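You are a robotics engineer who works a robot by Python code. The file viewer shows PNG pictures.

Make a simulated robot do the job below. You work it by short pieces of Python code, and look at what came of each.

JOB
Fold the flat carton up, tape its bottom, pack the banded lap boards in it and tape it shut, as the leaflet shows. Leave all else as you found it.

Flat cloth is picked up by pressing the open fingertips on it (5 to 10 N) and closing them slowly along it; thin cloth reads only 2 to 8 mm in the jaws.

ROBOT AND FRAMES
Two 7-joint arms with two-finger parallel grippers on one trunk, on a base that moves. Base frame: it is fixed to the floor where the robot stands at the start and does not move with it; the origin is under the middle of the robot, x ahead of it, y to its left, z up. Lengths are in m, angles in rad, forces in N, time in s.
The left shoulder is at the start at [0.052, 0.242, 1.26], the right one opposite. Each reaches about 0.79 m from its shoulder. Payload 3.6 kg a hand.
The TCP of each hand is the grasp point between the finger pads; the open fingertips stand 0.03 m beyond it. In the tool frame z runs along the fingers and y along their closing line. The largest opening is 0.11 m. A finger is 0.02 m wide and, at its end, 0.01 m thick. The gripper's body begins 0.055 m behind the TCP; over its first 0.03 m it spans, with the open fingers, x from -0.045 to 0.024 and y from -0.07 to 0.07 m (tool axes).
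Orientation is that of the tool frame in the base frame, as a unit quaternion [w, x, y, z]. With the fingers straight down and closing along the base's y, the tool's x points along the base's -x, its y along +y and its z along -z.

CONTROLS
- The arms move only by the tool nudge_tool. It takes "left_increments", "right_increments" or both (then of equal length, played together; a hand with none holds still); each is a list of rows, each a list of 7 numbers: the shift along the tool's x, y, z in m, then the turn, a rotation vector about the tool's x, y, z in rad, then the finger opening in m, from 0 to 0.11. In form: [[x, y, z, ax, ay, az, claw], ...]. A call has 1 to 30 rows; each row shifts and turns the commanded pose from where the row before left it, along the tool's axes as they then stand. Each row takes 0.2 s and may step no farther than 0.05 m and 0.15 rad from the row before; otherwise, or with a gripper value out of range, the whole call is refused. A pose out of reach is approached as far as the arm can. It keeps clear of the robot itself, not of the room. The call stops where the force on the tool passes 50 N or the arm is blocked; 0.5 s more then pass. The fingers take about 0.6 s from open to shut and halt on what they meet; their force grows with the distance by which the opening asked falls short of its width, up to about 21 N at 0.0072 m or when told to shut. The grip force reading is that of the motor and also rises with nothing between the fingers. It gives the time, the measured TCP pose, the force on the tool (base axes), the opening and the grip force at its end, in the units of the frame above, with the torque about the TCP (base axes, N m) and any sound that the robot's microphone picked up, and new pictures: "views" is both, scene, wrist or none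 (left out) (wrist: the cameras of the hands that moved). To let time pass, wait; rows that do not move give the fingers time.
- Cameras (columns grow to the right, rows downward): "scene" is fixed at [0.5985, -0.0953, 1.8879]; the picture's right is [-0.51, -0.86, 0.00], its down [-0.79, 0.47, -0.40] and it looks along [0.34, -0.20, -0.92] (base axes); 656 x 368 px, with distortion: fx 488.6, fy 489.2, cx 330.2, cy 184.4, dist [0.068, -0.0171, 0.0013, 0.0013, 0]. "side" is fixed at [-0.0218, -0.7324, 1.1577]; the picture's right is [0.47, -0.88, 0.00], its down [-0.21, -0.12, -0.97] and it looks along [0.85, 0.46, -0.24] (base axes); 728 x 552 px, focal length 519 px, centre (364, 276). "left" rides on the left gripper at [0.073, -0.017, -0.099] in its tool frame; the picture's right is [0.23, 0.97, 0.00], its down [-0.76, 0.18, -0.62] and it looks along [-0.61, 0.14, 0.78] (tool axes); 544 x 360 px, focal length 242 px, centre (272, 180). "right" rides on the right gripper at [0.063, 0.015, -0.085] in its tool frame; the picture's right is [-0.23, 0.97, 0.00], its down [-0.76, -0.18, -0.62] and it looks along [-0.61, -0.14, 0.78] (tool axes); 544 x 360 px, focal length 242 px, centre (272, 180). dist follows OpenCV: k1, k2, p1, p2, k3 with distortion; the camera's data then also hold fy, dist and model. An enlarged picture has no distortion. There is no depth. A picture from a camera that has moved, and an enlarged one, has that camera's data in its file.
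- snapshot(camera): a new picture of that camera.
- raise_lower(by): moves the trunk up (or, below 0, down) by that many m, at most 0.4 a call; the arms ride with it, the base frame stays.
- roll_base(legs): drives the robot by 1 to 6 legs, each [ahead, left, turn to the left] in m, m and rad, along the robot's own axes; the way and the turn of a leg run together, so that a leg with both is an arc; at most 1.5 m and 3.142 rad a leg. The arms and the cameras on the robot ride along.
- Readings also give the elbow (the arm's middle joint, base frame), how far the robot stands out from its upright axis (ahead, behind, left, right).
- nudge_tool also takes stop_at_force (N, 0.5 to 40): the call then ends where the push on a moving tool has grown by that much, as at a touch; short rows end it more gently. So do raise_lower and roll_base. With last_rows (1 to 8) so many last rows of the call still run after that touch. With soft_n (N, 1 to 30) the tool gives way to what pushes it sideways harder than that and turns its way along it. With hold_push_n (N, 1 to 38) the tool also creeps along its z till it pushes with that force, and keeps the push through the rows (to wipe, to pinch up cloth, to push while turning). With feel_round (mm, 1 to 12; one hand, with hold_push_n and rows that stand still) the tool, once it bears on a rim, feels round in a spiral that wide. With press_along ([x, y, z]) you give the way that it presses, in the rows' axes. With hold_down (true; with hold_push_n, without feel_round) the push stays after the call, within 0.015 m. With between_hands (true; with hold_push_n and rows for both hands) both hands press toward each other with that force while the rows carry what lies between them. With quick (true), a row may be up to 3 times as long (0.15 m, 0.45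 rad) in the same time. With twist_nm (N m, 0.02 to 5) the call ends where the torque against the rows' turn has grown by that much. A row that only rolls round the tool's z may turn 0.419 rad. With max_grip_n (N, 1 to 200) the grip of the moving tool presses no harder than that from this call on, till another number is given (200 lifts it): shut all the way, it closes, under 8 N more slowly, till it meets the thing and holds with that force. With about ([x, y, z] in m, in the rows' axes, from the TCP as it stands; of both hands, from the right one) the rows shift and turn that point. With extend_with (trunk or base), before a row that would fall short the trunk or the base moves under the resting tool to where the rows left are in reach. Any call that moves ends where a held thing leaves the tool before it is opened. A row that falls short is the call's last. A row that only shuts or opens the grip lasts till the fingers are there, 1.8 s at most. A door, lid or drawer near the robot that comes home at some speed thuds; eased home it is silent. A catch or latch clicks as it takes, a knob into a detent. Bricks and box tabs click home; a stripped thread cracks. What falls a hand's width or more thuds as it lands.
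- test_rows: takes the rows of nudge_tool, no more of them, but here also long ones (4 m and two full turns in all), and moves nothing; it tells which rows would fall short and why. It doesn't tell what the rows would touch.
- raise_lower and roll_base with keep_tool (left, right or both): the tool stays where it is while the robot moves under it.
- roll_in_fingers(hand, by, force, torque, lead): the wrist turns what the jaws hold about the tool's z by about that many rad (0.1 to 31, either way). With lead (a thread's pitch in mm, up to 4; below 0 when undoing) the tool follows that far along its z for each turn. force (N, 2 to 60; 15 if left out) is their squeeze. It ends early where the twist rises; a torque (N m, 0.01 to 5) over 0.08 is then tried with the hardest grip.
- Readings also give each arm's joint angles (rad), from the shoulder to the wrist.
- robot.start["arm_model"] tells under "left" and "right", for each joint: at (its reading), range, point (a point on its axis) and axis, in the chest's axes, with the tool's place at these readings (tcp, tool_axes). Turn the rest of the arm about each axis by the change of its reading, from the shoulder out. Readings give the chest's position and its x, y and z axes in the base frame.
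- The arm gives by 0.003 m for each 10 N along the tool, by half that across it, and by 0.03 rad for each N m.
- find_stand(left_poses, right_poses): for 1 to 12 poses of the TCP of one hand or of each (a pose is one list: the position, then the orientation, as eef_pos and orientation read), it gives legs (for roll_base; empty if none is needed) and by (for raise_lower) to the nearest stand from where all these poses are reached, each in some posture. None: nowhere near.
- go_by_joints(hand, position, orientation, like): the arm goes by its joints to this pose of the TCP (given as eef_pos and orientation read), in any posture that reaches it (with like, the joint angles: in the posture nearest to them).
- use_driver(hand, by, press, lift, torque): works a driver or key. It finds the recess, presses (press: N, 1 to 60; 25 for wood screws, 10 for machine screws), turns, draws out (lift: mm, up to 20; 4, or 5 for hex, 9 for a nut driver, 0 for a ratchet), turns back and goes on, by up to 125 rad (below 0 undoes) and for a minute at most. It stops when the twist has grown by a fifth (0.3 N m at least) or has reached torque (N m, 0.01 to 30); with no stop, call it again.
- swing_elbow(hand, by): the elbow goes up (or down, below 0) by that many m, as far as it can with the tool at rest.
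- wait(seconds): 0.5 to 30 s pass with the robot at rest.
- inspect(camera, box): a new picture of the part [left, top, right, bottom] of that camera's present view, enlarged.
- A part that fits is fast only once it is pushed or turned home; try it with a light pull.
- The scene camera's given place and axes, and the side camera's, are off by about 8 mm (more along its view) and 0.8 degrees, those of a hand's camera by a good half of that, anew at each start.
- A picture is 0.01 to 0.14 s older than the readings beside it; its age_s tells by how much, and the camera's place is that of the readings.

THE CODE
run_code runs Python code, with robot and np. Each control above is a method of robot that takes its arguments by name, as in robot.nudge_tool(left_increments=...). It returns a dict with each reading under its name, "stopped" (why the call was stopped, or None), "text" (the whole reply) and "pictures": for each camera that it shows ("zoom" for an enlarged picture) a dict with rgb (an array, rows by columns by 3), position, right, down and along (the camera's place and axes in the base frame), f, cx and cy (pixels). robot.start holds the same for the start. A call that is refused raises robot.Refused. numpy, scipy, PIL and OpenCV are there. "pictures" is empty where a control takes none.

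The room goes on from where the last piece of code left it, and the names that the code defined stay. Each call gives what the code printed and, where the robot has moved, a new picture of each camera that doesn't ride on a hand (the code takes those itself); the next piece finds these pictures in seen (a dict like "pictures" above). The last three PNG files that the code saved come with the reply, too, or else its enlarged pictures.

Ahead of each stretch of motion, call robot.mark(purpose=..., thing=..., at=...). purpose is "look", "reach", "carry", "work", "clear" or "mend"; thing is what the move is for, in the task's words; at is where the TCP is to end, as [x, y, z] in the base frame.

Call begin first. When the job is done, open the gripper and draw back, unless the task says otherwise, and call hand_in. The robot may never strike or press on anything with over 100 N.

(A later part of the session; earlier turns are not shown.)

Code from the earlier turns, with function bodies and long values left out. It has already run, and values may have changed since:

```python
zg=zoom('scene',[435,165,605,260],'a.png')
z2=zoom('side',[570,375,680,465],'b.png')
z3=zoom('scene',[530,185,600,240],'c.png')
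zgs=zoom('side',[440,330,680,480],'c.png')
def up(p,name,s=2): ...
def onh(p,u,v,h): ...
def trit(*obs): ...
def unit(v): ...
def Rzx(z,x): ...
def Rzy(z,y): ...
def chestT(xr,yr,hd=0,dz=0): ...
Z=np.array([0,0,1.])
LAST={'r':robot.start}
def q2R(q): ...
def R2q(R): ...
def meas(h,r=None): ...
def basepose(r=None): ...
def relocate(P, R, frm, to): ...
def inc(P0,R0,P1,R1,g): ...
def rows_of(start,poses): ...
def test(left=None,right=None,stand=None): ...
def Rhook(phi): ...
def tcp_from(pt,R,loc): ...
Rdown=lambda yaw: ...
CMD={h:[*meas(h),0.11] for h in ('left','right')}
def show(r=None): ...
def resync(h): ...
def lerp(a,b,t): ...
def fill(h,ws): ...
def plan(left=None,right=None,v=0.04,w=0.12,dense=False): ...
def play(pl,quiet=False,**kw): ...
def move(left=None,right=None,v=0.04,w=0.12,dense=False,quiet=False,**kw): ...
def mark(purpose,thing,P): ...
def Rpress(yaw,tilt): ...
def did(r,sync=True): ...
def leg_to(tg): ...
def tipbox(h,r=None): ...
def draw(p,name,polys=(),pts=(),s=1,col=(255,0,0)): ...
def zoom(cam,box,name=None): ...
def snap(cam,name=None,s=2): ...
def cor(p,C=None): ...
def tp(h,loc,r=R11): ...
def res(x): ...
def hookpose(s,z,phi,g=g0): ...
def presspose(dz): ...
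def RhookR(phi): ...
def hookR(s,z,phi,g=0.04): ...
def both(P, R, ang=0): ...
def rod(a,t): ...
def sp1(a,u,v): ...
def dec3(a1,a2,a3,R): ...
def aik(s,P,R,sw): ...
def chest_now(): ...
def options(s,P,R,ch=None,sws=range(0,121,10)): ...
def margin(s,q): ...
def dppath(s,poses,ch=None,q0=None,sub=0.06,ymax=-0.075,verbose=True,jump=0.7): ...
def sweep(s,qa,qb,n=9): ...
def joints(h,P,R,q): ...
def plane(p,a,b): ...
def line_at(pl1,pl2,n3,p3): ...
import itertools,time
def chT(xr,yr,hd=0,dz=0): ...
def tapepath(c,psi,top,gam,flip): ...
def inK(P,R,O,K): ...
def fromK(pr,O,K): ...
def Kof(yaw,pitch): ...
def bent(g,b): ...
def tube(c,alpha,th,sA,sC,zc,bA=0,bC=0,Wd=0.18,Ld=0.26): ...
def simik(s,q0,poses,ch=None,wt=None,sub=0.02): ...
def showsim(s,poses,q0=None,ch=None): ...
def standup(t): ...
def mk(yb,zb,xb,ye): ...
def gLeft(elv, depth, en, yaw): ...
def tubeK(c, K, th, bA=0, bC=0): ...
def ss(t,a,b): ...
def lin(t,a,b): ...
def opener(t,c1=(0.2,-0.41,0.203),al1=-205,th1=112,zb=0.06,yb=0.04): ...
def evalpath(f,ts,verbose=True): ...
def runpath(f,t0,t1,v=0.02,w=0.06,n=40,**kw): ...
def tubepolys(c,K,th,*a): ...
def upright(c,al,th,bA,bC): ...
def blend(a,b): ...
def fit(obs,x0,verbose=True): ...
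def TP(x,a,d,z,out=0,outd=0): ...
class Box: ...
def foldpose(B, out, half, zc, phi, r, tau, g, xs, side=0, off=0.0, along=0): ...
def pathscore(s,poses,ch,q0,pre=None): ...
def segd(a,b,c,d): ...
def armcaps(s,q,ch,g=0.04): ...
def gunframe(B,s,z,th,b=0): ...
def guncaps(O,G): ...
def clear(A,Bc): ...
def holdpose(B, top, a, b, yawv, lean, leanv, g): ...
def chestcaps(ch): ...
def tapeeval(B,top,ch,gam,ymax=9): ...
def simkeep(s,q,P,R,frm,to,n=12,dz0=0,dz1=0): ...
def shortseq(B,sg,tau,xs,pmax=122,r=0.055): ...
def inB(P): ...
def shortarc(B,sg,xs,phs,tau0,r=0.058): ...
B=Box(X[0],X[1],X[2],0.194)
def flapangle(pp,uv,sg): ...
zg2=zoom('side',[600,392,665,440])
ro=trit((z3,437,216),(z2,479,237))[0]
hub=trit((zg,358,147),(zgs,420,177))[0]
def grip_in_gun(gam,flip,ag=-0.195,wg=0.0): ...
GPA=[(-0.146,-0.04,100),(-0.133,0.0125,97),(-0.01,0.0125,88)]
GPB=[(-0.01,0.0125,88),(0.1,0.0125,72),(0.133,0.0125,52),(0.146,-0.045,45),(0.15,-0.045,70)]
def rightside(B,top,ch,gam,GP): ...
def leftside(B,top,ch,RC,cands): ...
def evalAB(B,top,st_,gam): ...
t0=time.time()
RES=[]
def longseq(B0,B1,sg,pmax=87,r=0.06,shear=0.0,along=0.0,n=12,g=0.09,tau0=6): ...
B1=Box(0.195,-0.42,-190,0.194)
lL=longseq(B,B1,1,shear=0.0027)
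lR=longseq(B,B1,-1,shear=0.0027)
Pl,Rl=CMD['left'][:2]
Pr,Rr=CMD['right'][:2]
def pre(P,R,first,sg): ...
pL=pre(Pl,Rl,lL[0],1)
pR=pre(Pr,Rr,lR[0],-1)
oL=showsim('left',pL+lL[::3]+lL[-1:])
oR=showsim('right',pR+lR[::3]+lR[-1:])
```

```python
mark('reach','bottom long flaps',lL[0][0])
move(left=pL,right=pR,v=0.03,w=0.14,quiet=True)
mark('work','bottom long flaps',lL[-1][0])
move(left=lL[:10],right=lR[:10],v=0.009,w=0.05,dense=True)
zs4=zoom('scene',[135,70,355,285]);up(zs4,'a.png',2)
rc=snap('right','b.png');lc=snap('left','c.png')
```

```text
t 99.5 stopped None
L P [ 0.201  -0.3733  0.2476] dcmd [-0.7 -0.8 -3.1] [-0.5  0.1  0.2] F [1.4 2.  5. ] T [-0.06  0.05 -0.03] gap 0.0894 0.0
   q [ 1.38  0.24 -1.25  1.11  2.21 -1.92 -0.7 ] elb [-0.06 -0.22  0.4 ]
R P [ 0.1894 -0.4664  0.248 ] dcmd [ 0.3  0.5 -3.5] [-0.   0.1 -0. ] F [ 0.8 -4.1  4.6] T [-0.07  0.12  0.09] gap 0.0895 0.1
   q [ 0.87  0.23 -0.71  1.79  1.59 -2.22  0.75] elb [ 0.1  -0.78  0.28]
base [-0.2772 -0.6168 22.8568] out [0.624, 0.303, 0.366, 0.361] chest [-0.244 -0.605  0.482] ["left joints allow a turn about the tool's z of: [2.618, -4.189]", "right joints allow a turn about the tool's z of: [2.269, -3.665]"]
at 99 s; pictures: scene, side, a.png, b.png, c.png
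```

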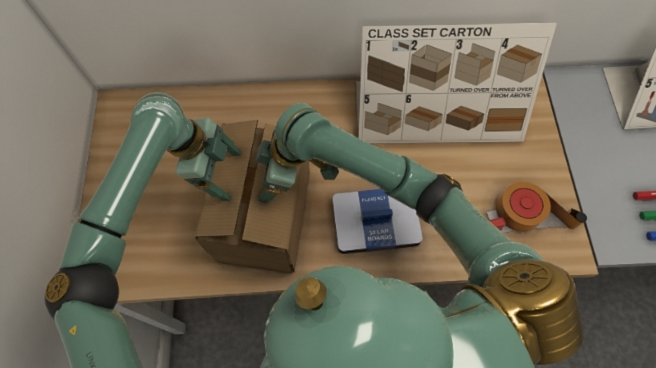

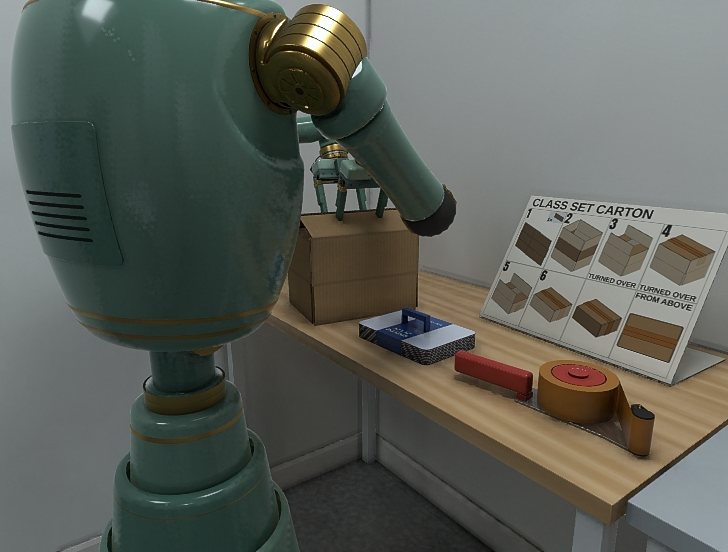

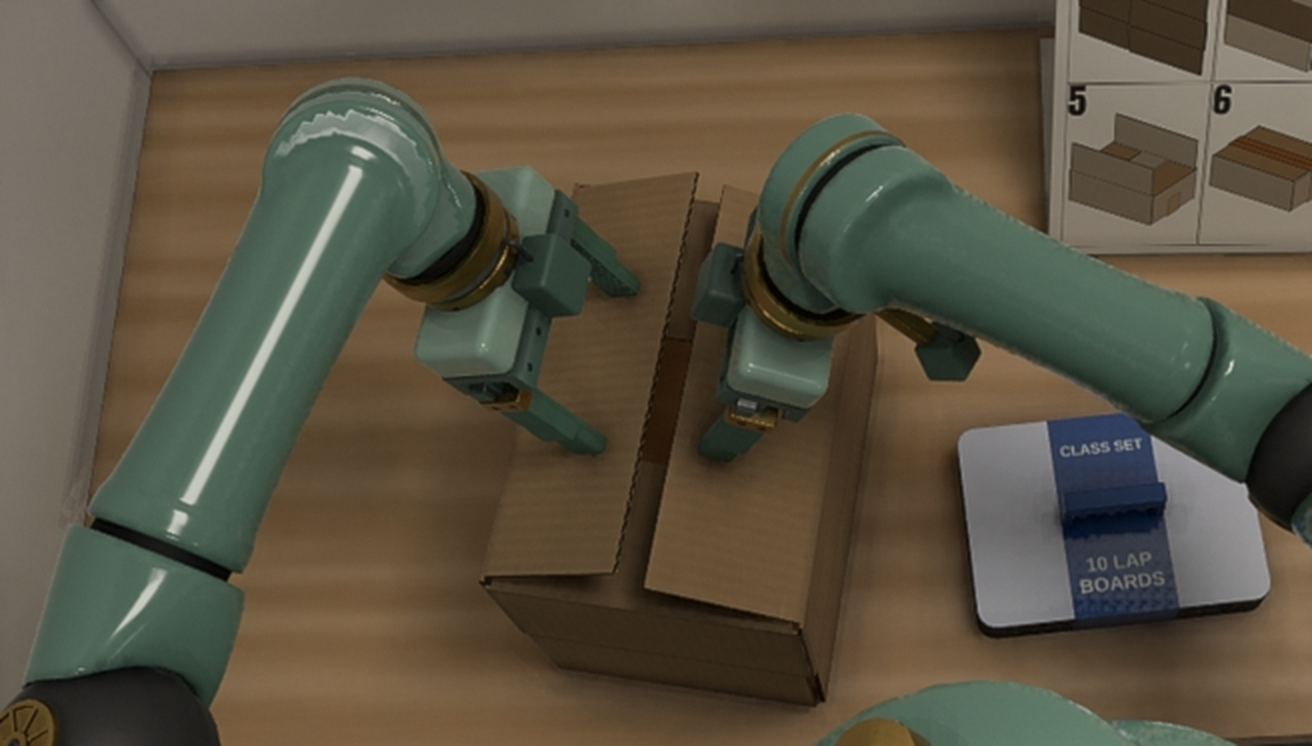

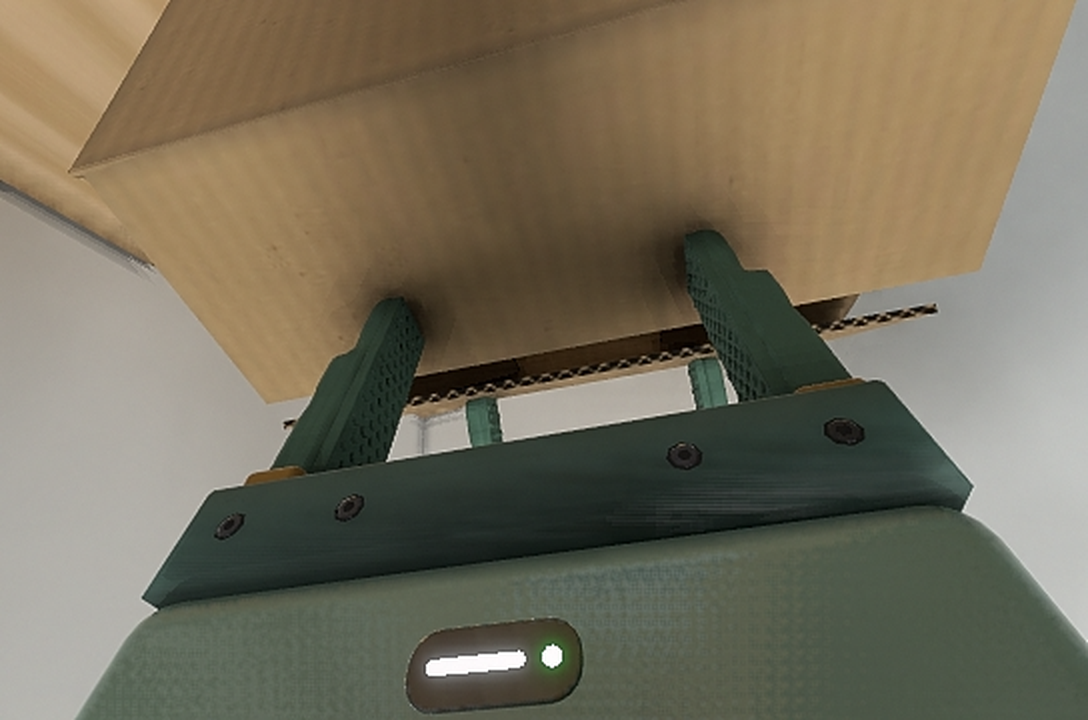

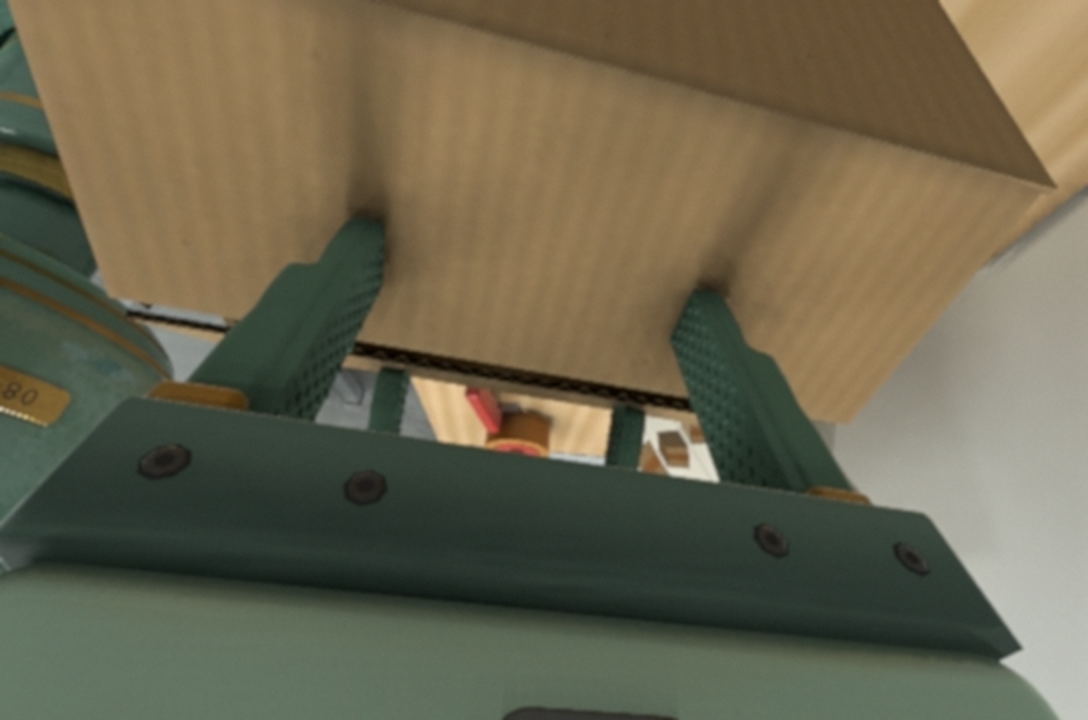

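```python
show()
for i in range(9,len(lL)):
    print(i,np.round(lL[i][0],3),np.round(lL[i][1][:,2],2),lL[i][2],'|',np.round(lR[i][0],3),np.round(lR[i][1][:,2],2),lR[i][2])
zoom('scene',[135,70,355,285],'a.png'); zoom('side',[270,130,450,330],'b.png')
```

```text
t 99.5 stopped None
L P [ 0.201  -0.3733  0.2476] dcmd [-0.7 -0.8 -3.1] [-0.5  0.1  0.2] F [1.4 2.  5. ] T [-0.06  0.05 -0.03] gap 0.0894 0.0
   q [ 1.38  0.24 -1.25  1.11  2.21 -1.92 -0.7 ] elb [-0.06 -0.22  0.4 ]
R P [ 0.1894 -0.4664  0.248 ] dcmd [ 0.3  0.5 -3.5] [-0.   0.1 -0. ] F [ 0.8 -4.1  4.6] T [-0.07  0.12  0.09] gap 0.0895 0.1
   q [ 0.87  0.23 -0.71  1.79  1.59 -2.22  0.75] elb [ 0.1  -0.78  0.28]
base [-0.2772 -0.6168 22.8568] out [0.624, 0.303, 0.366, 0.361] chest [-0.244 -0.605  0.482] ["left joints allow a turn about the tool's z of: [2.618, -4.189]", "right joints allow a turn about the tool's z of: [2.269, -3.665]"]
9 [ 0.2   -0.374  0.245] [-0.07 -0.38 -0.92] 0.09 | [ 0.19  -0.466  0.245] [ 0.07  0.38 -0.92] 0.09
10 [ 0.2   -0.376  0.238] [-0.07 -0.41 -0.91] 0.09 | [ 0.19  -0.464  0.238] [ 0.07  0.41 -0.91] 0.09
11 [ 0.2   -0.377  0.231] [-0.07 -0.42 -0.91] 0.09 | [ 0.19  -0.463  0.231] [ 0.07  0.42 -0.91] 0.09
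at 99 s; pictures: a.png, b.png
```

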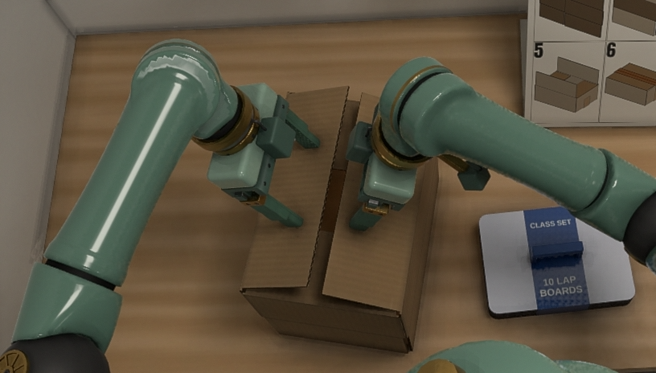

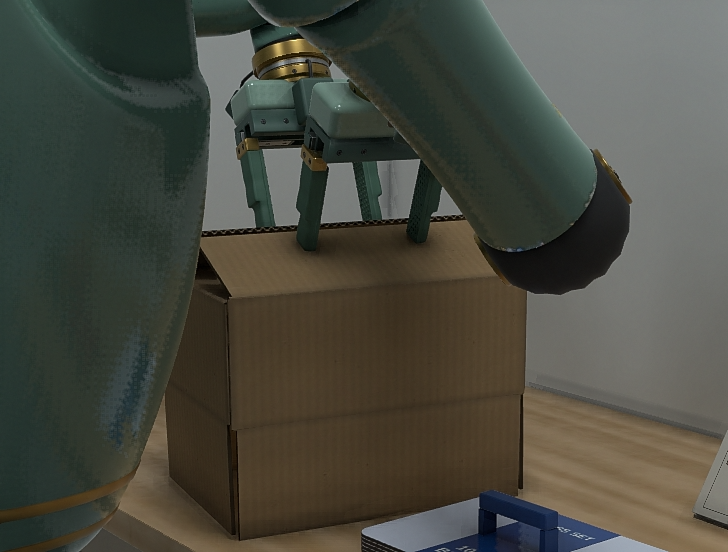

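```python
mark('work','bottom long flaps of the carton',lL[-1][0])
r=move(left=lL[10:],right=lR[10:],v=0.01,stop_at_force=12)
zoom('scene',[135,70,355,285],'a.png'); zoom('side',[270,130,450,330],'b.png')
```

```text
t 100.5 stopped None
L P [ 0.1993 -0.3773  0.2337] dcmd [ 0.5  0.2 -2.6] [-0.3 -0.1 -0.1] F [-0.9 -0.2  6.2] T [0.01 0.12 0.12] gap 0.0899 0.0
   q [ 1.35  0.24 -1.23  1.09  2.21 -1.89 -0.74] elb [-0.06 -0.22  0.39]
R P [ 0.1902 -0.4642  0.234 ] dcmd [-0.   1.3 -2.9] [ 0.1  0.1 -0.1] F [ 2.1 -0.8  6.3] T [0.   0.02 0.08] gap 0.0899 0.1
   q [ 0.81  0.22 -0.69  1.79  1.5  -2.15  0.67] elb [ 0.09 -0.78  0.27]
base [-0.2772 -0.6168 22.8568] out [0.627, 0.303, 0.364, 0.358] chest [-0.244 -0.605  0.482] ["left joints allow a turn about the tool's z of: [2.443, -4.189]", "right joints allow a turn about the tool's z of: [2.443, -3.665]"]
at 101 s; pictures: scene, side, a.png, b.png
```

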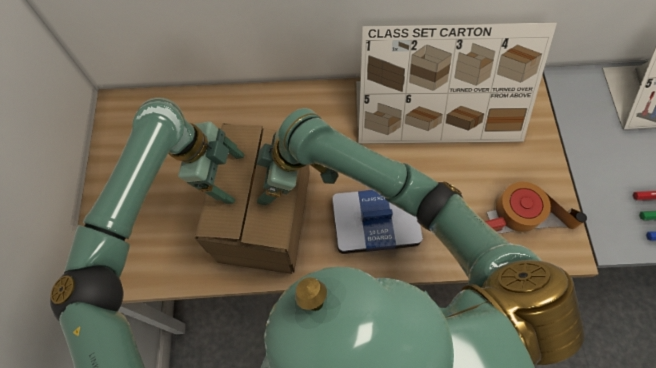

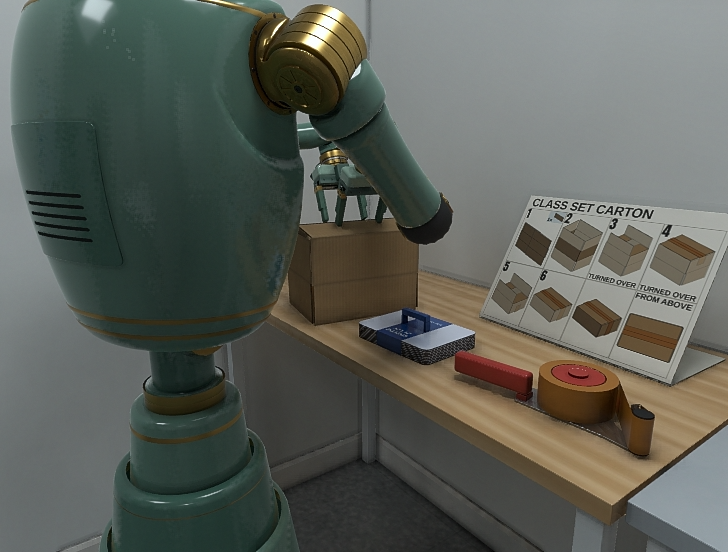

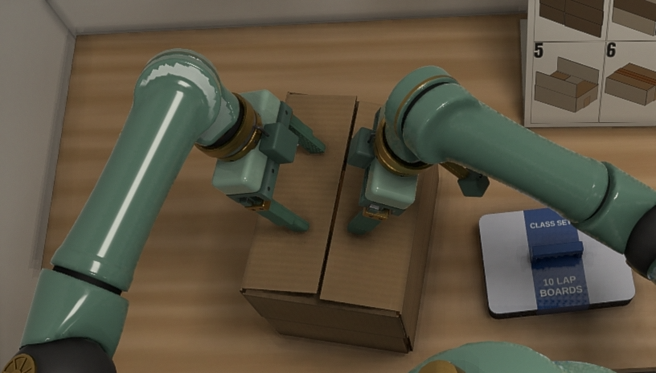

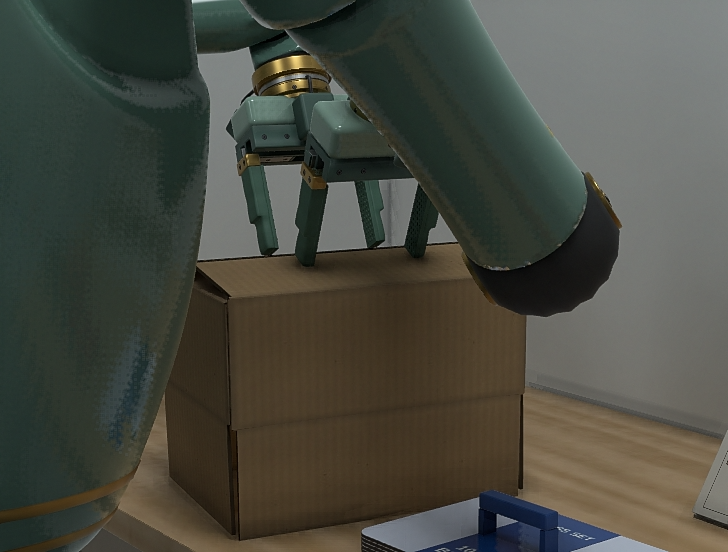

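```python
PL,RL,_=CMD['left'] if 'left' in CMD else CMD[list(CMD)[0]]
print(list(CMD))
PR,RR,_=CMD['right']
mark('work','bottom long flaps of the carton',PL-0.009*Z)
r=move(left=[(PL-0.009*Z,None,None)],right=[(PR-0.009*Z,None,None)],v=0.002,stop_at_force=8)
zoom('scene',[135,70,355,285],'a.png'); zoom('side',[270,130,450,330],'b.png')
```

```text
['left', 'right']
t 102.0 stopped None
L P [ 0.2004 -0.3774  0.2252] dcmd [-0.5  0.3 -3.1] [ 0.1 -0.   0.1] F [-2.3 -0.   7.7] T [-0.03  0.04  0.03] gap 0.0899 0.0
   q [ 1.33  0.23 -1.23  1.08  2.19 -1.88 -0.76] elb [-0.06 -0.22  0.39]
R P [ 0.19   -0.4625  0.2269] dcmd [ 0.2 -0.4 -4.8] [-0.2  0.1 -0. ] F [2.4 0.6 5.5] T [0.05 0.01 0.04] gap 0.0898 0.0
   q [ 0.79  0.22 -0.69  1.78  1.47 -2.12  0.64] elb [ 0.09 -0.78  0.26]
base [-0.2772 -0.6168 22.8568] out [0.628, 0.303, 0.363, 0.358] chest [-0.244 -0.605  0.482] ["left joints allow a turn about the tool's z of: [2.443, -4.189]", "right joints allow a turn about the tool's z of: [2.443, -3.665]"]
at 102 s; pictures: scene, side, a.png, b.png
```

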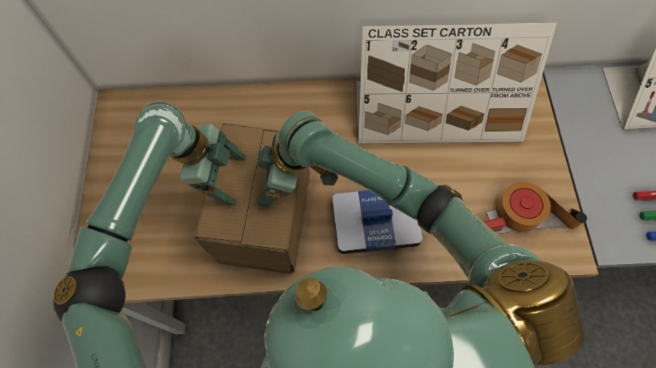

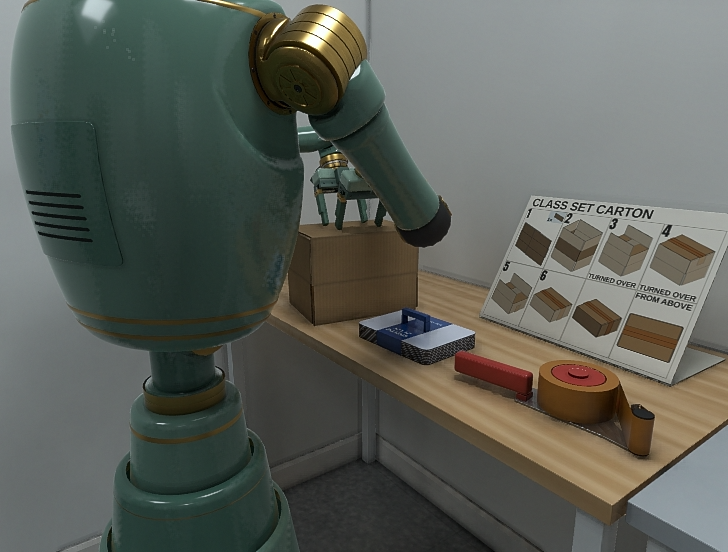

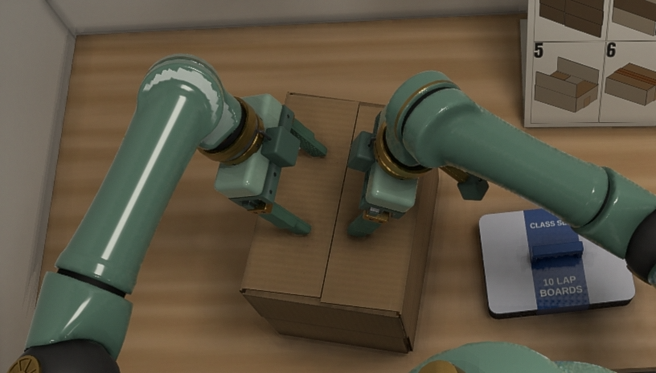

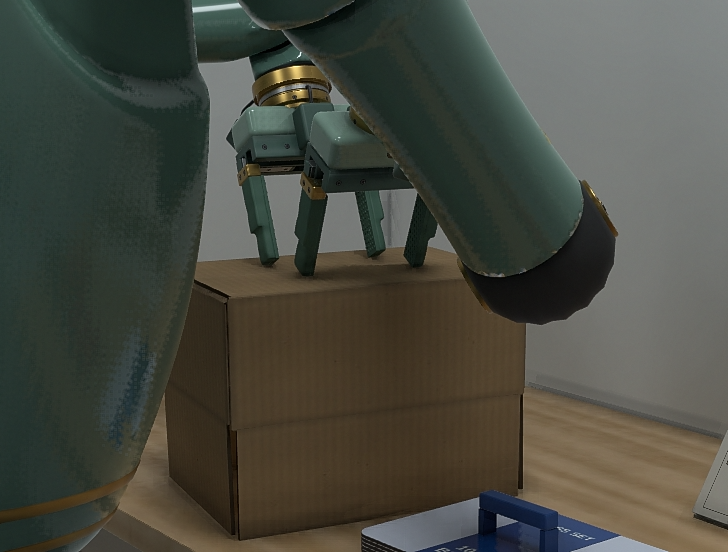

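```python
r=robot.wait(seconds=4); did(r,sync=False); print(r['text'][:900])
```

```text
t 106.0 stopped None
L P [ 0.2004 -0.3774  0.2252] dcmd [-0.5  0.3 -3.1] [ 0.1 -0.   0.1] F [-1.2  0.5  7.4] T [-0.04  0.02  0.05] gap 0.0899 0.0
   q [ 1.33  0.23 -1.23  1.08  2.19 -1.88 -0.76] elb [-0.06 -0.22  0.39]
R P [ 0.1899 -0.4625  0.2266] dcmd [ 0.3 -0.5 -4.5] [-0.2  0.1 -0. ] F [2.9 0.3 5.2] T [0.06 0.02 0.05] gap 0.0898 0.1
   q [ 0.79  0.22 -0.69  1.78  1.47 -2.12  0.64] elb [ 0.09 -0.78  0.26]
base [-0.2772 -0.6168 22.8568] out [0.628, 0.303, 0.363, 0.358] chest [-0.244 -0.605  0.482] []
time_s: 106.0
left_eef_pos: [1.0551, -0.1119, 1.0045]
left_orientation: [0.098, 0.871, 0.441, -0.194]
left_force: [-0.8, 1.0, 7.4]
left_mean force: [-2.12, -0.07, 7.62]
left_ft_torque: [-0.03, 0.04, 0.05]
left_finger_gap: 0.0899
left_finger_force: 0.0
left_joint angles: [1.33, 0.232, -1.227, 1.077, 2.19, -1.881, -0.757]
left_elbow: [0.8895, 0.1476, 1.1661]
right_eef_pos: [1.0082, -0.1836, 1.0059]
right_orientation: [0.195, -0.442, 0.87, 0.098]
right_force: [2.7, -1.0, 5.2]
right_mean force: [2.23, -0.67, 5.08]
right_ft_torque: [0.06, -0.01, 0.05]
right_finger_gap: 0.0898
right_finger_force: 0.1
right_joint angles: [0.794, 0.216, -0.689, 1.785, 1.468, -2.115, 0.635]
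right_elbow: [0.7754, -0.4227, 1.0377]
trunk travel left (down, up): [-0.375, 0.388]
robot x, y, heading: [0.5209, -0.116, -0.058]
stands out: [0.628, 0.303, 0.363, 0.358]
chest position: [0.5558, -0.1202, 1.2609]
chest axes:
at 106 s; pictures: scene, side
```

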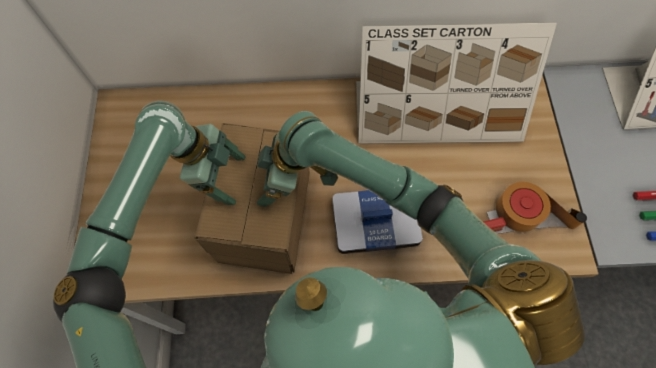

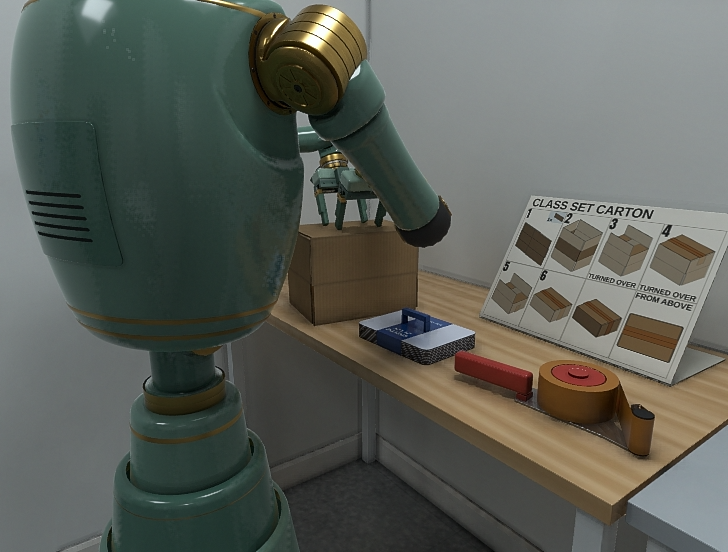

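```python
g1=zoom('scene',[470,160,600,250],'a.png'); g2=zoom('side',[440,330,680,480],'b.png'); lf=zoom('scene',[355,15,560,150],'c.png')
```

```text
at 106 s; pictures: a.png, b.png, c.png
```

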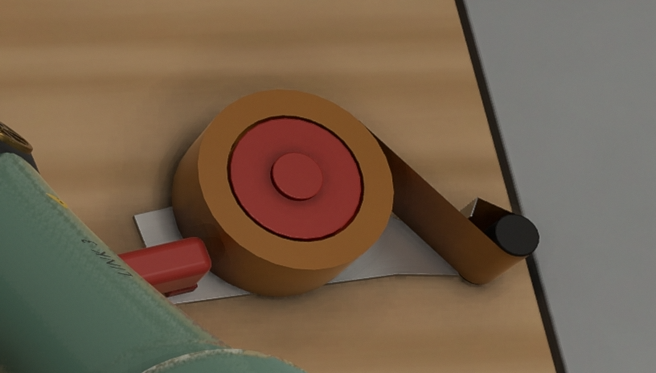

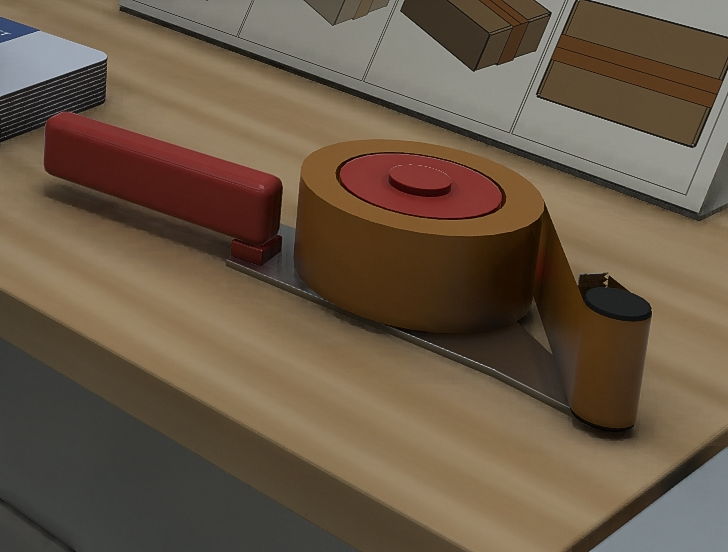

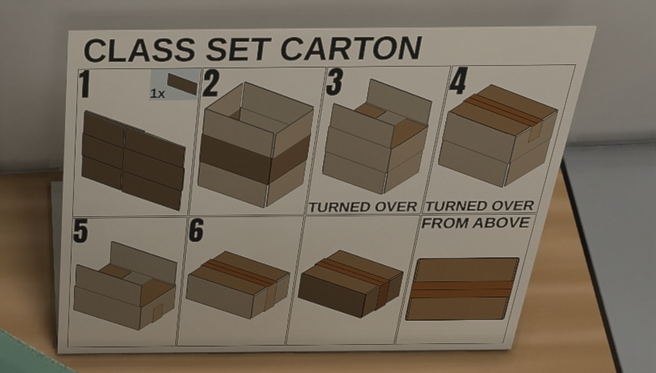

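```python
import time
print(B1.c,B1.u,B1.w,B1.zl,B1.zs)
s1=zoom('scene',[175,105,335,285],None); s2=zoom('side',[280,200,440,335],None)
def boxpoly(B,z,L=0.133,W=0.093): return [B.P(L,W,z),B.P(L,-W,z),B.P(-L,-W,z),B.P(-L,W,z)]
draw(s1,'a.png',[boxpoly(B1,0.197),[B1.P(-0.133,0,0.197),B1.P(0.133,0,0.197)]],s=2)
draw(s2,'b.png',[boxpoly(B1,0.197),boxpoly(B1,0.0)],s=1.5)
```

```text
[ 0.195 -0.42   0.   ] [-0.9848  0.1736  0.    ] [ 0.1736  0.9848 -0.    ] 0.194 0.191
at 106 s; pictures: a.png, b.png
```

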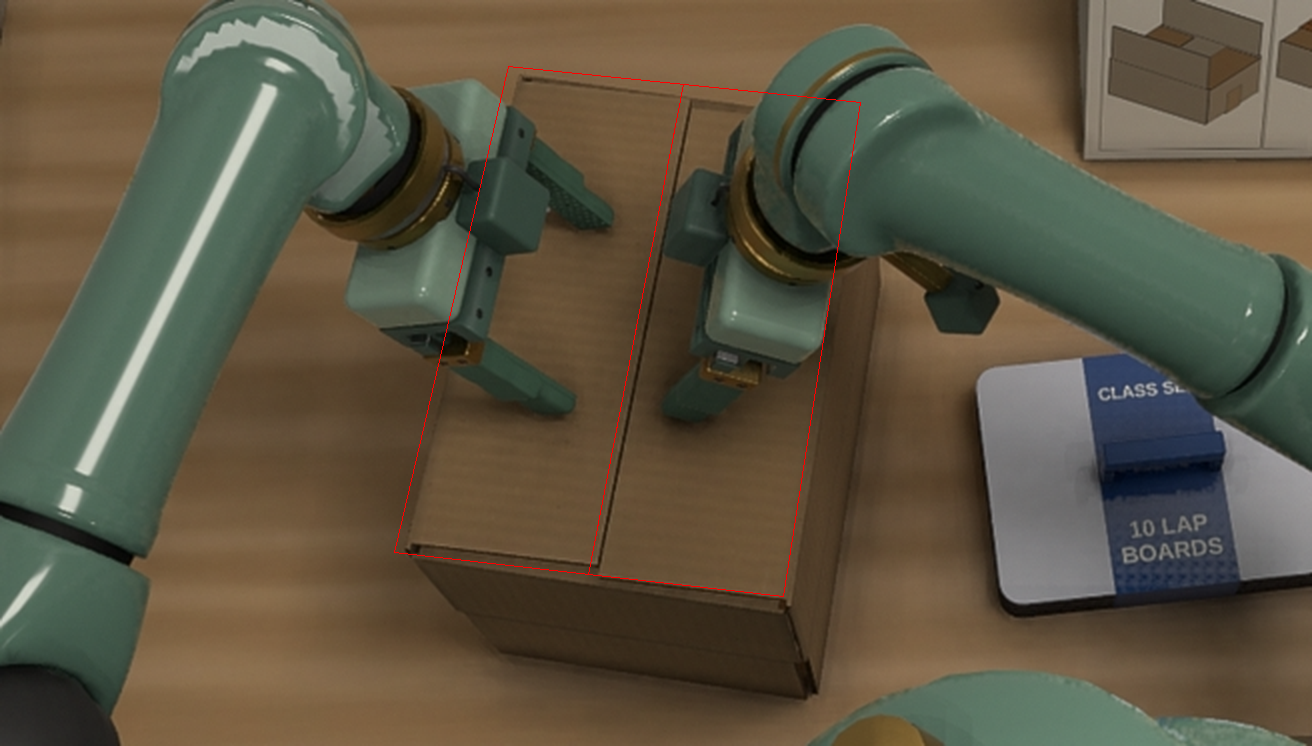

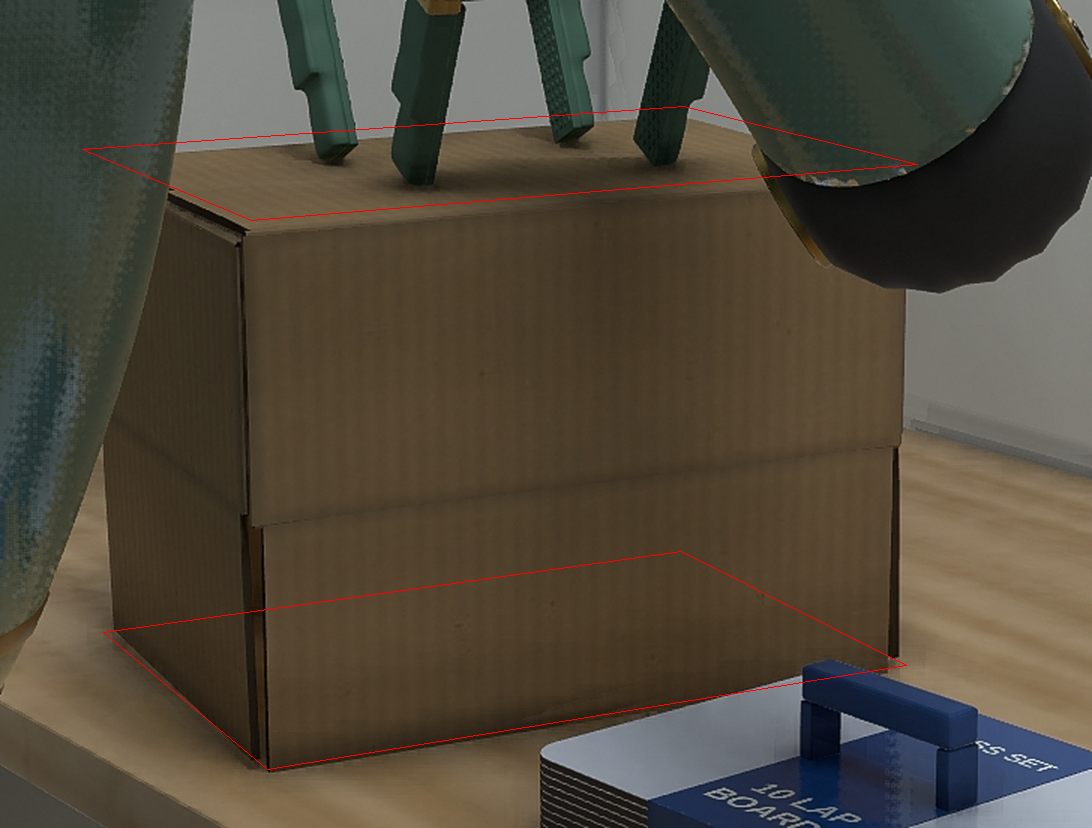

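```python
X,e=trit((s1,789/2,601/2),(s2,246/1.5,232/1.5)); print('near right top corner',X,e)
for nm,uv in [('seam far',(692,99)),('seam near',(600,569)),('Lfar',(523,79)),('Lnear',(416,543)),('Rnear',(787,600))]:
    X=onh(s1,uv[0]/2,uv[1]/2,0.194); print(nm,np.round(X,4),np.round([(X-B1.c)@B1.u,(X-B1.c)@B1.w],4))
print(LAST['r']['left_eef_pos'])
for hh in ('left','right'):
    P,R=meas(hh); print(hh,min((P+R@[sx*0.01,sy*0.05,0.03])[2] for sx in(-1,1) for sy in (-1,1)))
```

```text
near right top corner [ 0.0457 -0.4903  0.1938] [0.001, 0.001]
seam far [ 0.319  -0.4471  0.194 ] [-0.1268 -0.0051]
seam near [ 0.0674 -0.4019  0.194 ] [ 0.1288 -0.0044]
Lfar [ 0.3362 -0.3588  0.194 ] [-0.1284  0.0848]
Lnear [ 0.0853 -0.3146  0.194 ] [0.1263 0.0848]
Rnear [ 0.047  -0.4898  0.194 ] [ 0.1336 -0.0944]
[1.0551, -0.1119, 1.0045]
left 0.19377147712528062
right 0.19510526006282675
at 106 s; pictures: none, as the robot has not moved
```

```python
B2=Box(0.1932,-0.4245,-190.2,0.191); TOP=0.1945
ga=unit([0.161,-0.987,0]); gn=np.cross(Z,ga); GH=(np.array([0.1254,-1.1504,0.0295]),np.c_[ga,gn,Z]); print(gn)
qL=np.array(LAST['r']['left_joint angles']); qR=np.array(LAST['r']['right_joint angles'])
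def arcback(sg,phs,r=0.06):
    return [foldpose(B2,sg*B2.w,0.09,B2.zl,ph,r,25,0.09,1) for ph in phs]
print([np.round(p[0],3) for p in arcback(1,[90,75,60,45])],CMD['left'][0],meas('left')[0])
print([np.round(p[0],3) for p in arcback(-1,[90,75,60,45])],CMD['right'][0],meas('right')[0])
for flip in (1,-1):
    gg=grip_in_gun(0,flip,-0.195,0.0055)
    Pg,Rg=fromK(gg,*GH)
    aR=arcback(-1,[70,45])
    path=aR+[(aR[-1][0]+[0,-0.06,0.04],aR[-1][1],None),(Pg+[0,0,0.12],Rg,None),(Pg,Rg,None),(Pg+[0,0,0.1],Rg,None)]
    f=gunframe(B2,-0.17,TOP+0.03,100); path.append(fromK(gg,*f))
    for s,z,th in GPA+GPB[1:]:
        path.append(fromK(gg,*gunframe(B2,s,TOP+z,th)))
    print('flip',flip); o=showsim('right',path)
```

```text
[ 0.987  0.161 -0.   ]
[array([ 0.201, -0.382,  0.225]), array([ 0.201, -0.379,  0.238]), array([ 0.203, -0.373,  0.252]), array([ 0.205, -0.361,  0.265])] [ 0.1998 -0.3771  0.2221] [ 0.2004 -0.3774  0.2252]
[array([ 0.186, -0.467,  0.225]), array([ 0.185, -0.47 ,  0.238]), array([ 0.184, -0.476,  0.252]), array([ 0.182, -0.488,  0.265])] [ 0.1902 -0.4629  0.2221] [ 0.1899 -0.4625  0.2266]
flip 1
r [ 0.82  0.24 -0.69  1.84  1.54 -2.18  0.72] m 0.64 elb [ 0.09 -0.79  0.27] wr [ 0.17 -0.55  0.41] err 0.000
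r [ 0.86  0.3  -0.69  1.91  1.66 -2.24  0.81] m 0.60 elb [ 0.11 -0.8   0.28] wr [ 0.17 -0.57  0.44] err 0.000
r [ 0.91  0.5  -0.65  2.07  1.91 -2.29  0.92] m 0.44 elb [ 0.13 -0.86  0.31] wr [ 0.17 -0.63  0.48] err 0.000
r [-0.01  1.97 -0.78  2.23  1.55 -0.75  2.62] m 0.29 elb [ 0.01 -1.08  0.58] wr [ 0.12 -0.95  0.35] err 0.000
r [-0.1   1.52 -0.73  1.95  1.29 -0.89  2.66] m 0.34 elb [ 0.   -1.1   0.44] wr [ 0.12 -0.95  0.23] err 0.000
r [-0.06  1.9  -0.75  2.19  1.48 -0.76  2.66] m 0.32 elb [ 0.02 -1.09  0.56] wr [ 0.12 -0.95  0.33] err 0.000
r [ 1.05  0.26 -0.28  1.04  1.98 -1.1   2.52] m 0.48 elb [ 0.14 -0.78  0.33] wr [ 0.39 -0.66  0.41] err 0.000
r [ 0.89  0.23 -0.25  1.1   1.98 -1.06  2.39] m 0.61 elb [ 0.11 -0.79  0.29] wr [ 0.36 -0.65  0.34] err 0.000
r [ 0.9   0.28 -0.32  1.32  1.87 -1.    2.59] m 0.42 elb [ 0.12 -0.8   0.29] wr [ 0.34 -0.65  0.4 ] err 0.000
r [ 0.64  0.29 -0.44  1.95  1.32 -0.88  2.98] m 0.02 elb [ 0.06 -0.82  0.24] wr [ 0.19 -0.62  0.4 ] err 0.000
r [ 0.33  0.01 -0.61  2.34  0.79 -1.13  3.  ] m 0.00 elb [-0.05 -0.77  0.18] wr [ 0.03 -0.59  0.4 ] err 0.000
r [ 0.31  0.07 -1.02  2.4   0.27 -1.04  2.98] m 0.02 elb [-0.06 -0.78  0.18] wr [-0.07 -0.58  0.38] err 0.000
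r [ 0.21  0.17 -1.17  2.28 -0.09 -0.76  2.96] m 0.04 elb [-0.08 -0.82  0.17] wr [-0.1  -0.57  0.31] err 0.000
r [ 0.2   0.11 -0.84  2.32  0.45 -0.85  3.  ] m 0.00 elb [-0.08 -0.81  0.17] wr [-0.03 -0.58  0.34] err 0.000
flip -1
r [ 0.82  0.24 -0.69  1.84  1.54 -2.18  0.72] m 0.64 elb [ 0.09 -0.79  0.27] wr [ 0.17 -0.55  0.41] err 0.000
r [ 0.86  0.3  -0.69  1.91  1.66 -2.24  0.81] m 0.60 elb [ 0.11 -0.8   0.28] wr [ 0.17 -0.57  0.44] err 0.000
r [ 0.91  0.5  -0.65  2.07  1.91 -2.29  0.92] m 0.44 elb [ 0.13 -0.86  0.31] wr [ 0.17 -0.63  0.48] err 0.000
r [-0.48  0.74  0.6   2.23  1.81 -2.35 -0.38] m 0.29 elb [-0.14 -1.06  0.28] wr [ 0.12 -0.95  0.35] err 0.000
r [-0.34  0.41  0.48  1.95  1.26 -2.1  -0.87] m 0.56 elb [-0.16 -0.98  0.21] wr [ 0.12 -0.95  0.23] err 0.000
r [-0.42  0.63  0.57  2.19  1.73 -2.4  -0.43] m 0.32 elb [-0.14 -1.04  0.26] wr [ 0.12 -0.95  0.33] err 0.000
r [ 1.04  0.    0.19  1.04  1.65 -1.44 -0.54] m 0.41 elb [ 0.12 -0.72  0.32] wr [ 0.39 -0.66  0.41] err 0.000
r [ 0.88 -0.04  0.21  1.1   1.66 -1.41 -0.66] m 0.36 elb [ 0.09 -0.72  0.28] wr [ 0.36 -0.65  0.34] err 0.000
r [ 0.87 -0.05  0.15  1.32  1.6  -1.43 -0.48] m 0.35 elb [ 0.09 -0.72  0.28] wr [ 0.34 -0.65  0.4 ] err 0.000
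r [ 0.52 -0.19 -0.04  1.95  1.36 -1.44 -0.31] m 0.21 elb [-0.01 -0.7   0.21] wr [ 0.19 -0.62  0.4 ] err 0.000
r [ 0.14 -0.32 -0.44  2.34  0.94 -1.38 -0.46] m 0.08 elb [-0.14 -0.7   0.19] wr [ 0.03 -0.59  0.4 ] err 0.000
r [-0.11 -0.27 -0.8   2.4   0.56 -1.13 -0.84] m 0.11 elb [-0.21 -0.74  0.19] wr [-0.07 -0.58  0.38] err 0.000
r [-0.21 -0.09 -0.88  2.28  0.43 -0.74 -1.07] m 0.24 elb [-0.22 -0.8   0.18] wr [-0.1  -0.57  0.31] err 0.000
r [-0.09 -0.21 -0.63  2.32  0.77 -1.05 -0.68] m 0.19 elb [-0.19 -0.76  0.18] wr [-0.03 -0.58  0.34] err 0.000
at 106 s; pictures: none, as the robot has not moved
```

```python
def H1(B,tipz,g,s=0.09,lean=15):
    z=-Z*np.cos(np.radians(lean))-B.u*np.sin(np.radians(lean)); R=Rzx(z,B.u)
    return (B.P(s,0,tipz)+0.01*abs(R[2,0])*Z-0.03*z,R,g)
def arcb(hh,sg,phs):
    P0,R0=meas(hh); a=foldpose(B2,sg*B2.w,0.09,B2.zl,90,0.0625,25,0.09,1)[0]
    return [(foldpose(B2,sg*B2.w,0.09,B2.zl,ph,0.0625,25,0.09,1)[0]-a+P0,CMD[hh][1],0.09) for ph in phs]
aL=arcb('left',1,[76,62,48,38]); aR=arcb('right',-1,[76,62,48,38])
gg=grip_in_gun(0,-1,-0.195,0.0055); Pg,Rg=fromK(gg,*GH)
h1p=H1(B2,0.285,0.09)
wl=aL+[lerp((aL[-1][0]+0.045*Z,aL[-1][1],0.09),h1p,0.25),lerp((aL[-1][0]+0.045*Z,aL[-1][1],0.09),h1p,0.6),h1p]
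pgp=(Pg+[0,0,0.085],Rg,0.05)
wr=aR+[(aR[-1][0]+[-0.005,-0.07,0.03],aR[-1][1],0.08),(np.array([0.145,-0.78,0.235]),lerp(aR[-1],pgp,0.6)[1],0.06),pgp]
oL=showsim('left',wl+[H1(B2,TOP,0.04)]); oR=showsim('right',wr+[(Pg,Rg,0)])
ch=chest_now()
for a,b in zip(oL,oR): print(clear(armcaps('left',a[0],ch,0.09),armcaps('right',b[0],ch,0.09)))
test(left=wl,right=wr)
```

```text
l [ 1.35  0.24 -1.22  1.07  2.22 -1.91 -0.74] m 0.64 elb [-0.06 -0.22  0.4 ] wr [ 0.21 -0.3   0.41] err 0.000
l [ 1.38  0.24 -1.22  1.07  2.25 -1.93 -0.73] m 0.61 elb [-0.06 -0.21  0.4 ] wr [ 0.22 -0.29  0.42] err 0.000
l [ 1.4   0.25 -1.22  1.05  2.29 -1.97 -0.73] m 0.57 elb [-0.06 -0.21  0.41] wr [ 0.22 -0.28  0.44] err 0.000
l [ 1.42  0.26 -1.21  1.03  2.31 -2.   -0.74] m 0.55 elb [-0.06 -0.21  0.42] wr [ 0.22 -0.27  0.44] err 0.000
l [ 1.5   0.42 -1.27  1.41  2.26 -1.82 -0.21] m 0.60 elb [-0.09 -0.17  0.44] wr [ 0.17 -0.29  0.49] err 0.000
l [ 1.57  0.53 -1.41  1.77  2.04 -1.64  0.53] m 0.74 elb [-0.11 -0.14  0.46] wr [ 0.1  -0.33  0.5 ] err 0.000
l [ 1.76  0.49 -1.61  2.02  1.94 -1.66  1.47] m 0.50 elb [-0.1  -0.15  0.51] wr [ 0.05 -0.4   0.5 ] err 0.000
l [ 1.55  0.48 -1.69  1.99  1.66 -1.56  1.45] m 0.52 elb [-0.1  -0.15  0.45] wr [ 0.05 -0.4   0.41] err 0.000
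r [ 0.82  0.22 -0.69  1.8   1.52 -2.16  0.68] m 0.63 elb [ 0.09 -0.78  0.27] wr [ 0.18 -0.54  0.41] err 0.000
r [ 0.85  0.24 -0.69  1.83  1.58 -2.19  0.73] m 0.65 elb [ 0.1  -0.79  0.27] wr [ 0.17 -0.55  0.42] err 0.000
r [ 0.87  0.28 -0.69  1.88  1.65 -2.23  0.79] m 0.63 elb [ 0.11 -0.79  0.28] wr [ 0.17 -0.56  0.44] err 0.000
r [ 0.88  0.31 -0.69  1.91  1.7  -2.25  0.82] m 0.60 elb [ 0.11 -0.8   0.28] wr [ 0.17 -0.57  0.45] err 0.000
r [ 0.89  0.54 -0.62  2.11  1.93 -2.29  0.91] m 0.41 elb [ 0.12 -0.87  0.3 ] wr [ 0.17 -0.64  0.48] err 0.000
r [ 0.18  1.06 -0.09  2.37  2.05 -2.21  0.37] m 0.15 elb [ 0.01 -1.05  0.33] wr [ 0.14 -0.81  0.42] err 0.000
r [-0.44  0.63  0.54  2.16  1.65 -2.3  -0.51] m 0.35 elb [-0.15 -1.04  0.26] wr [ 0.12 -0.95  0.31] err 0.000
r [-0.35  0.43  0.47  1.95  1.26 -2.08 -0.86] m 0.56 elb [-0.16 -0.99  0.22] wr [ 0.12 -0.95  0.23] err 0.000
(np.float64(0.04920128727080475), 'f1-f2')
(np.float64(0.06103037417282471), 'f1-f2')
(np.float64(0.08309580240252055), 'f1-f2')
(np.float64(0.10296923841001165), 'f1-f2')
(np.float64(0.1388494614899226), 'f2-f1')
(np.float64(0.3204330073767781), 'f2-hand')
(np.float64(0.3398331292623185), 'wr-up')
(np.float64(0.34270785236449586), 'wr-up')
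every row is in reach
at 106 s; pictures: scene, side
```

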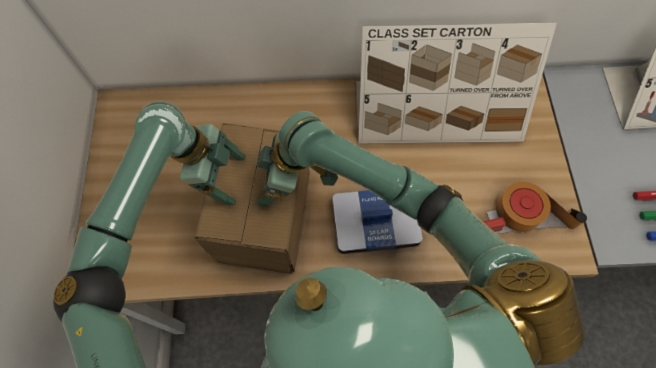

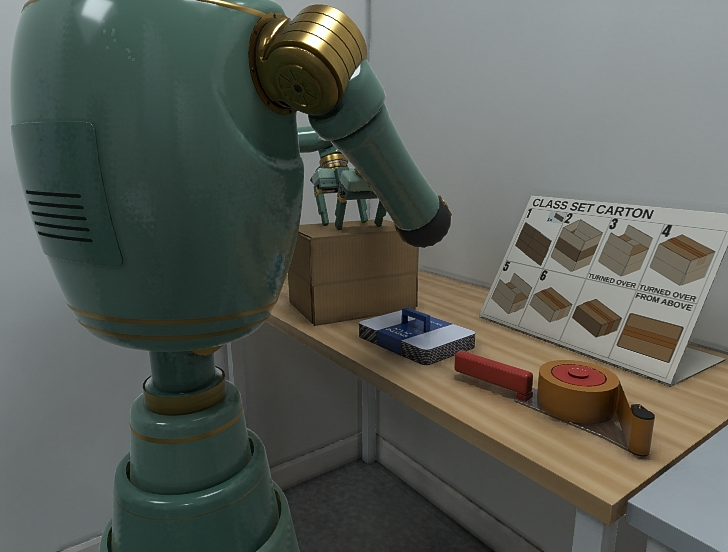

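```python
mark('reach','tape gun (left hand to the seam of the bottom flaps)',pgp[0])
r=move(left=wl,right=wr,v=[0.014]*4+[0.035,0.045,0.045],w=0.14,dense=True)
s1=zoom('scene',[155,85,355,285],'a.png'); s2=zoom('side',[270,150,450,335],'b.png'); pr=snap('right','c.png')
```

```text
t 110.2 stopped None
L P [ 0.0983 -0.4074  0.3161] dcmd [-1.4  0.2  0.5] [-0.3  0.2  0. ] F [-0.4  0.   0.3] T [0.   0.01 0.  ] gap 0.0899 0.0
   q [ 1.76  0.49 -1.61  2.02  1.93 -1.66  1.48] elb [-0.1  -0.15  0.51]
R P [ 0.124  -0.9537  0.1228] dcmd [-1.1  0.5 -2.8] [ 0.2  0.  -0.2] F [-0.4  0.6 -0.5] T [ 0.    0.   -0.01] gap 0.0499 0.1
   q [-0.43  0.62  0.55  2.17  1.66 -2.34 -0.5 ] elb [-0.15 -1.04  0.26]
base [-0.2772 -0.6168 22.8568] out [0.467, 0.303, 0.42, 0.558] chest [-0.243 -0.605  0.482] ["left joints allow a turn about the tool's z of: [4.887, -1.571]", "right joints allow a turn about the tool's z of: [3.491, -2.618]"]
at 110 s; pictures: scene, side, a.png, b.png, c.png
```

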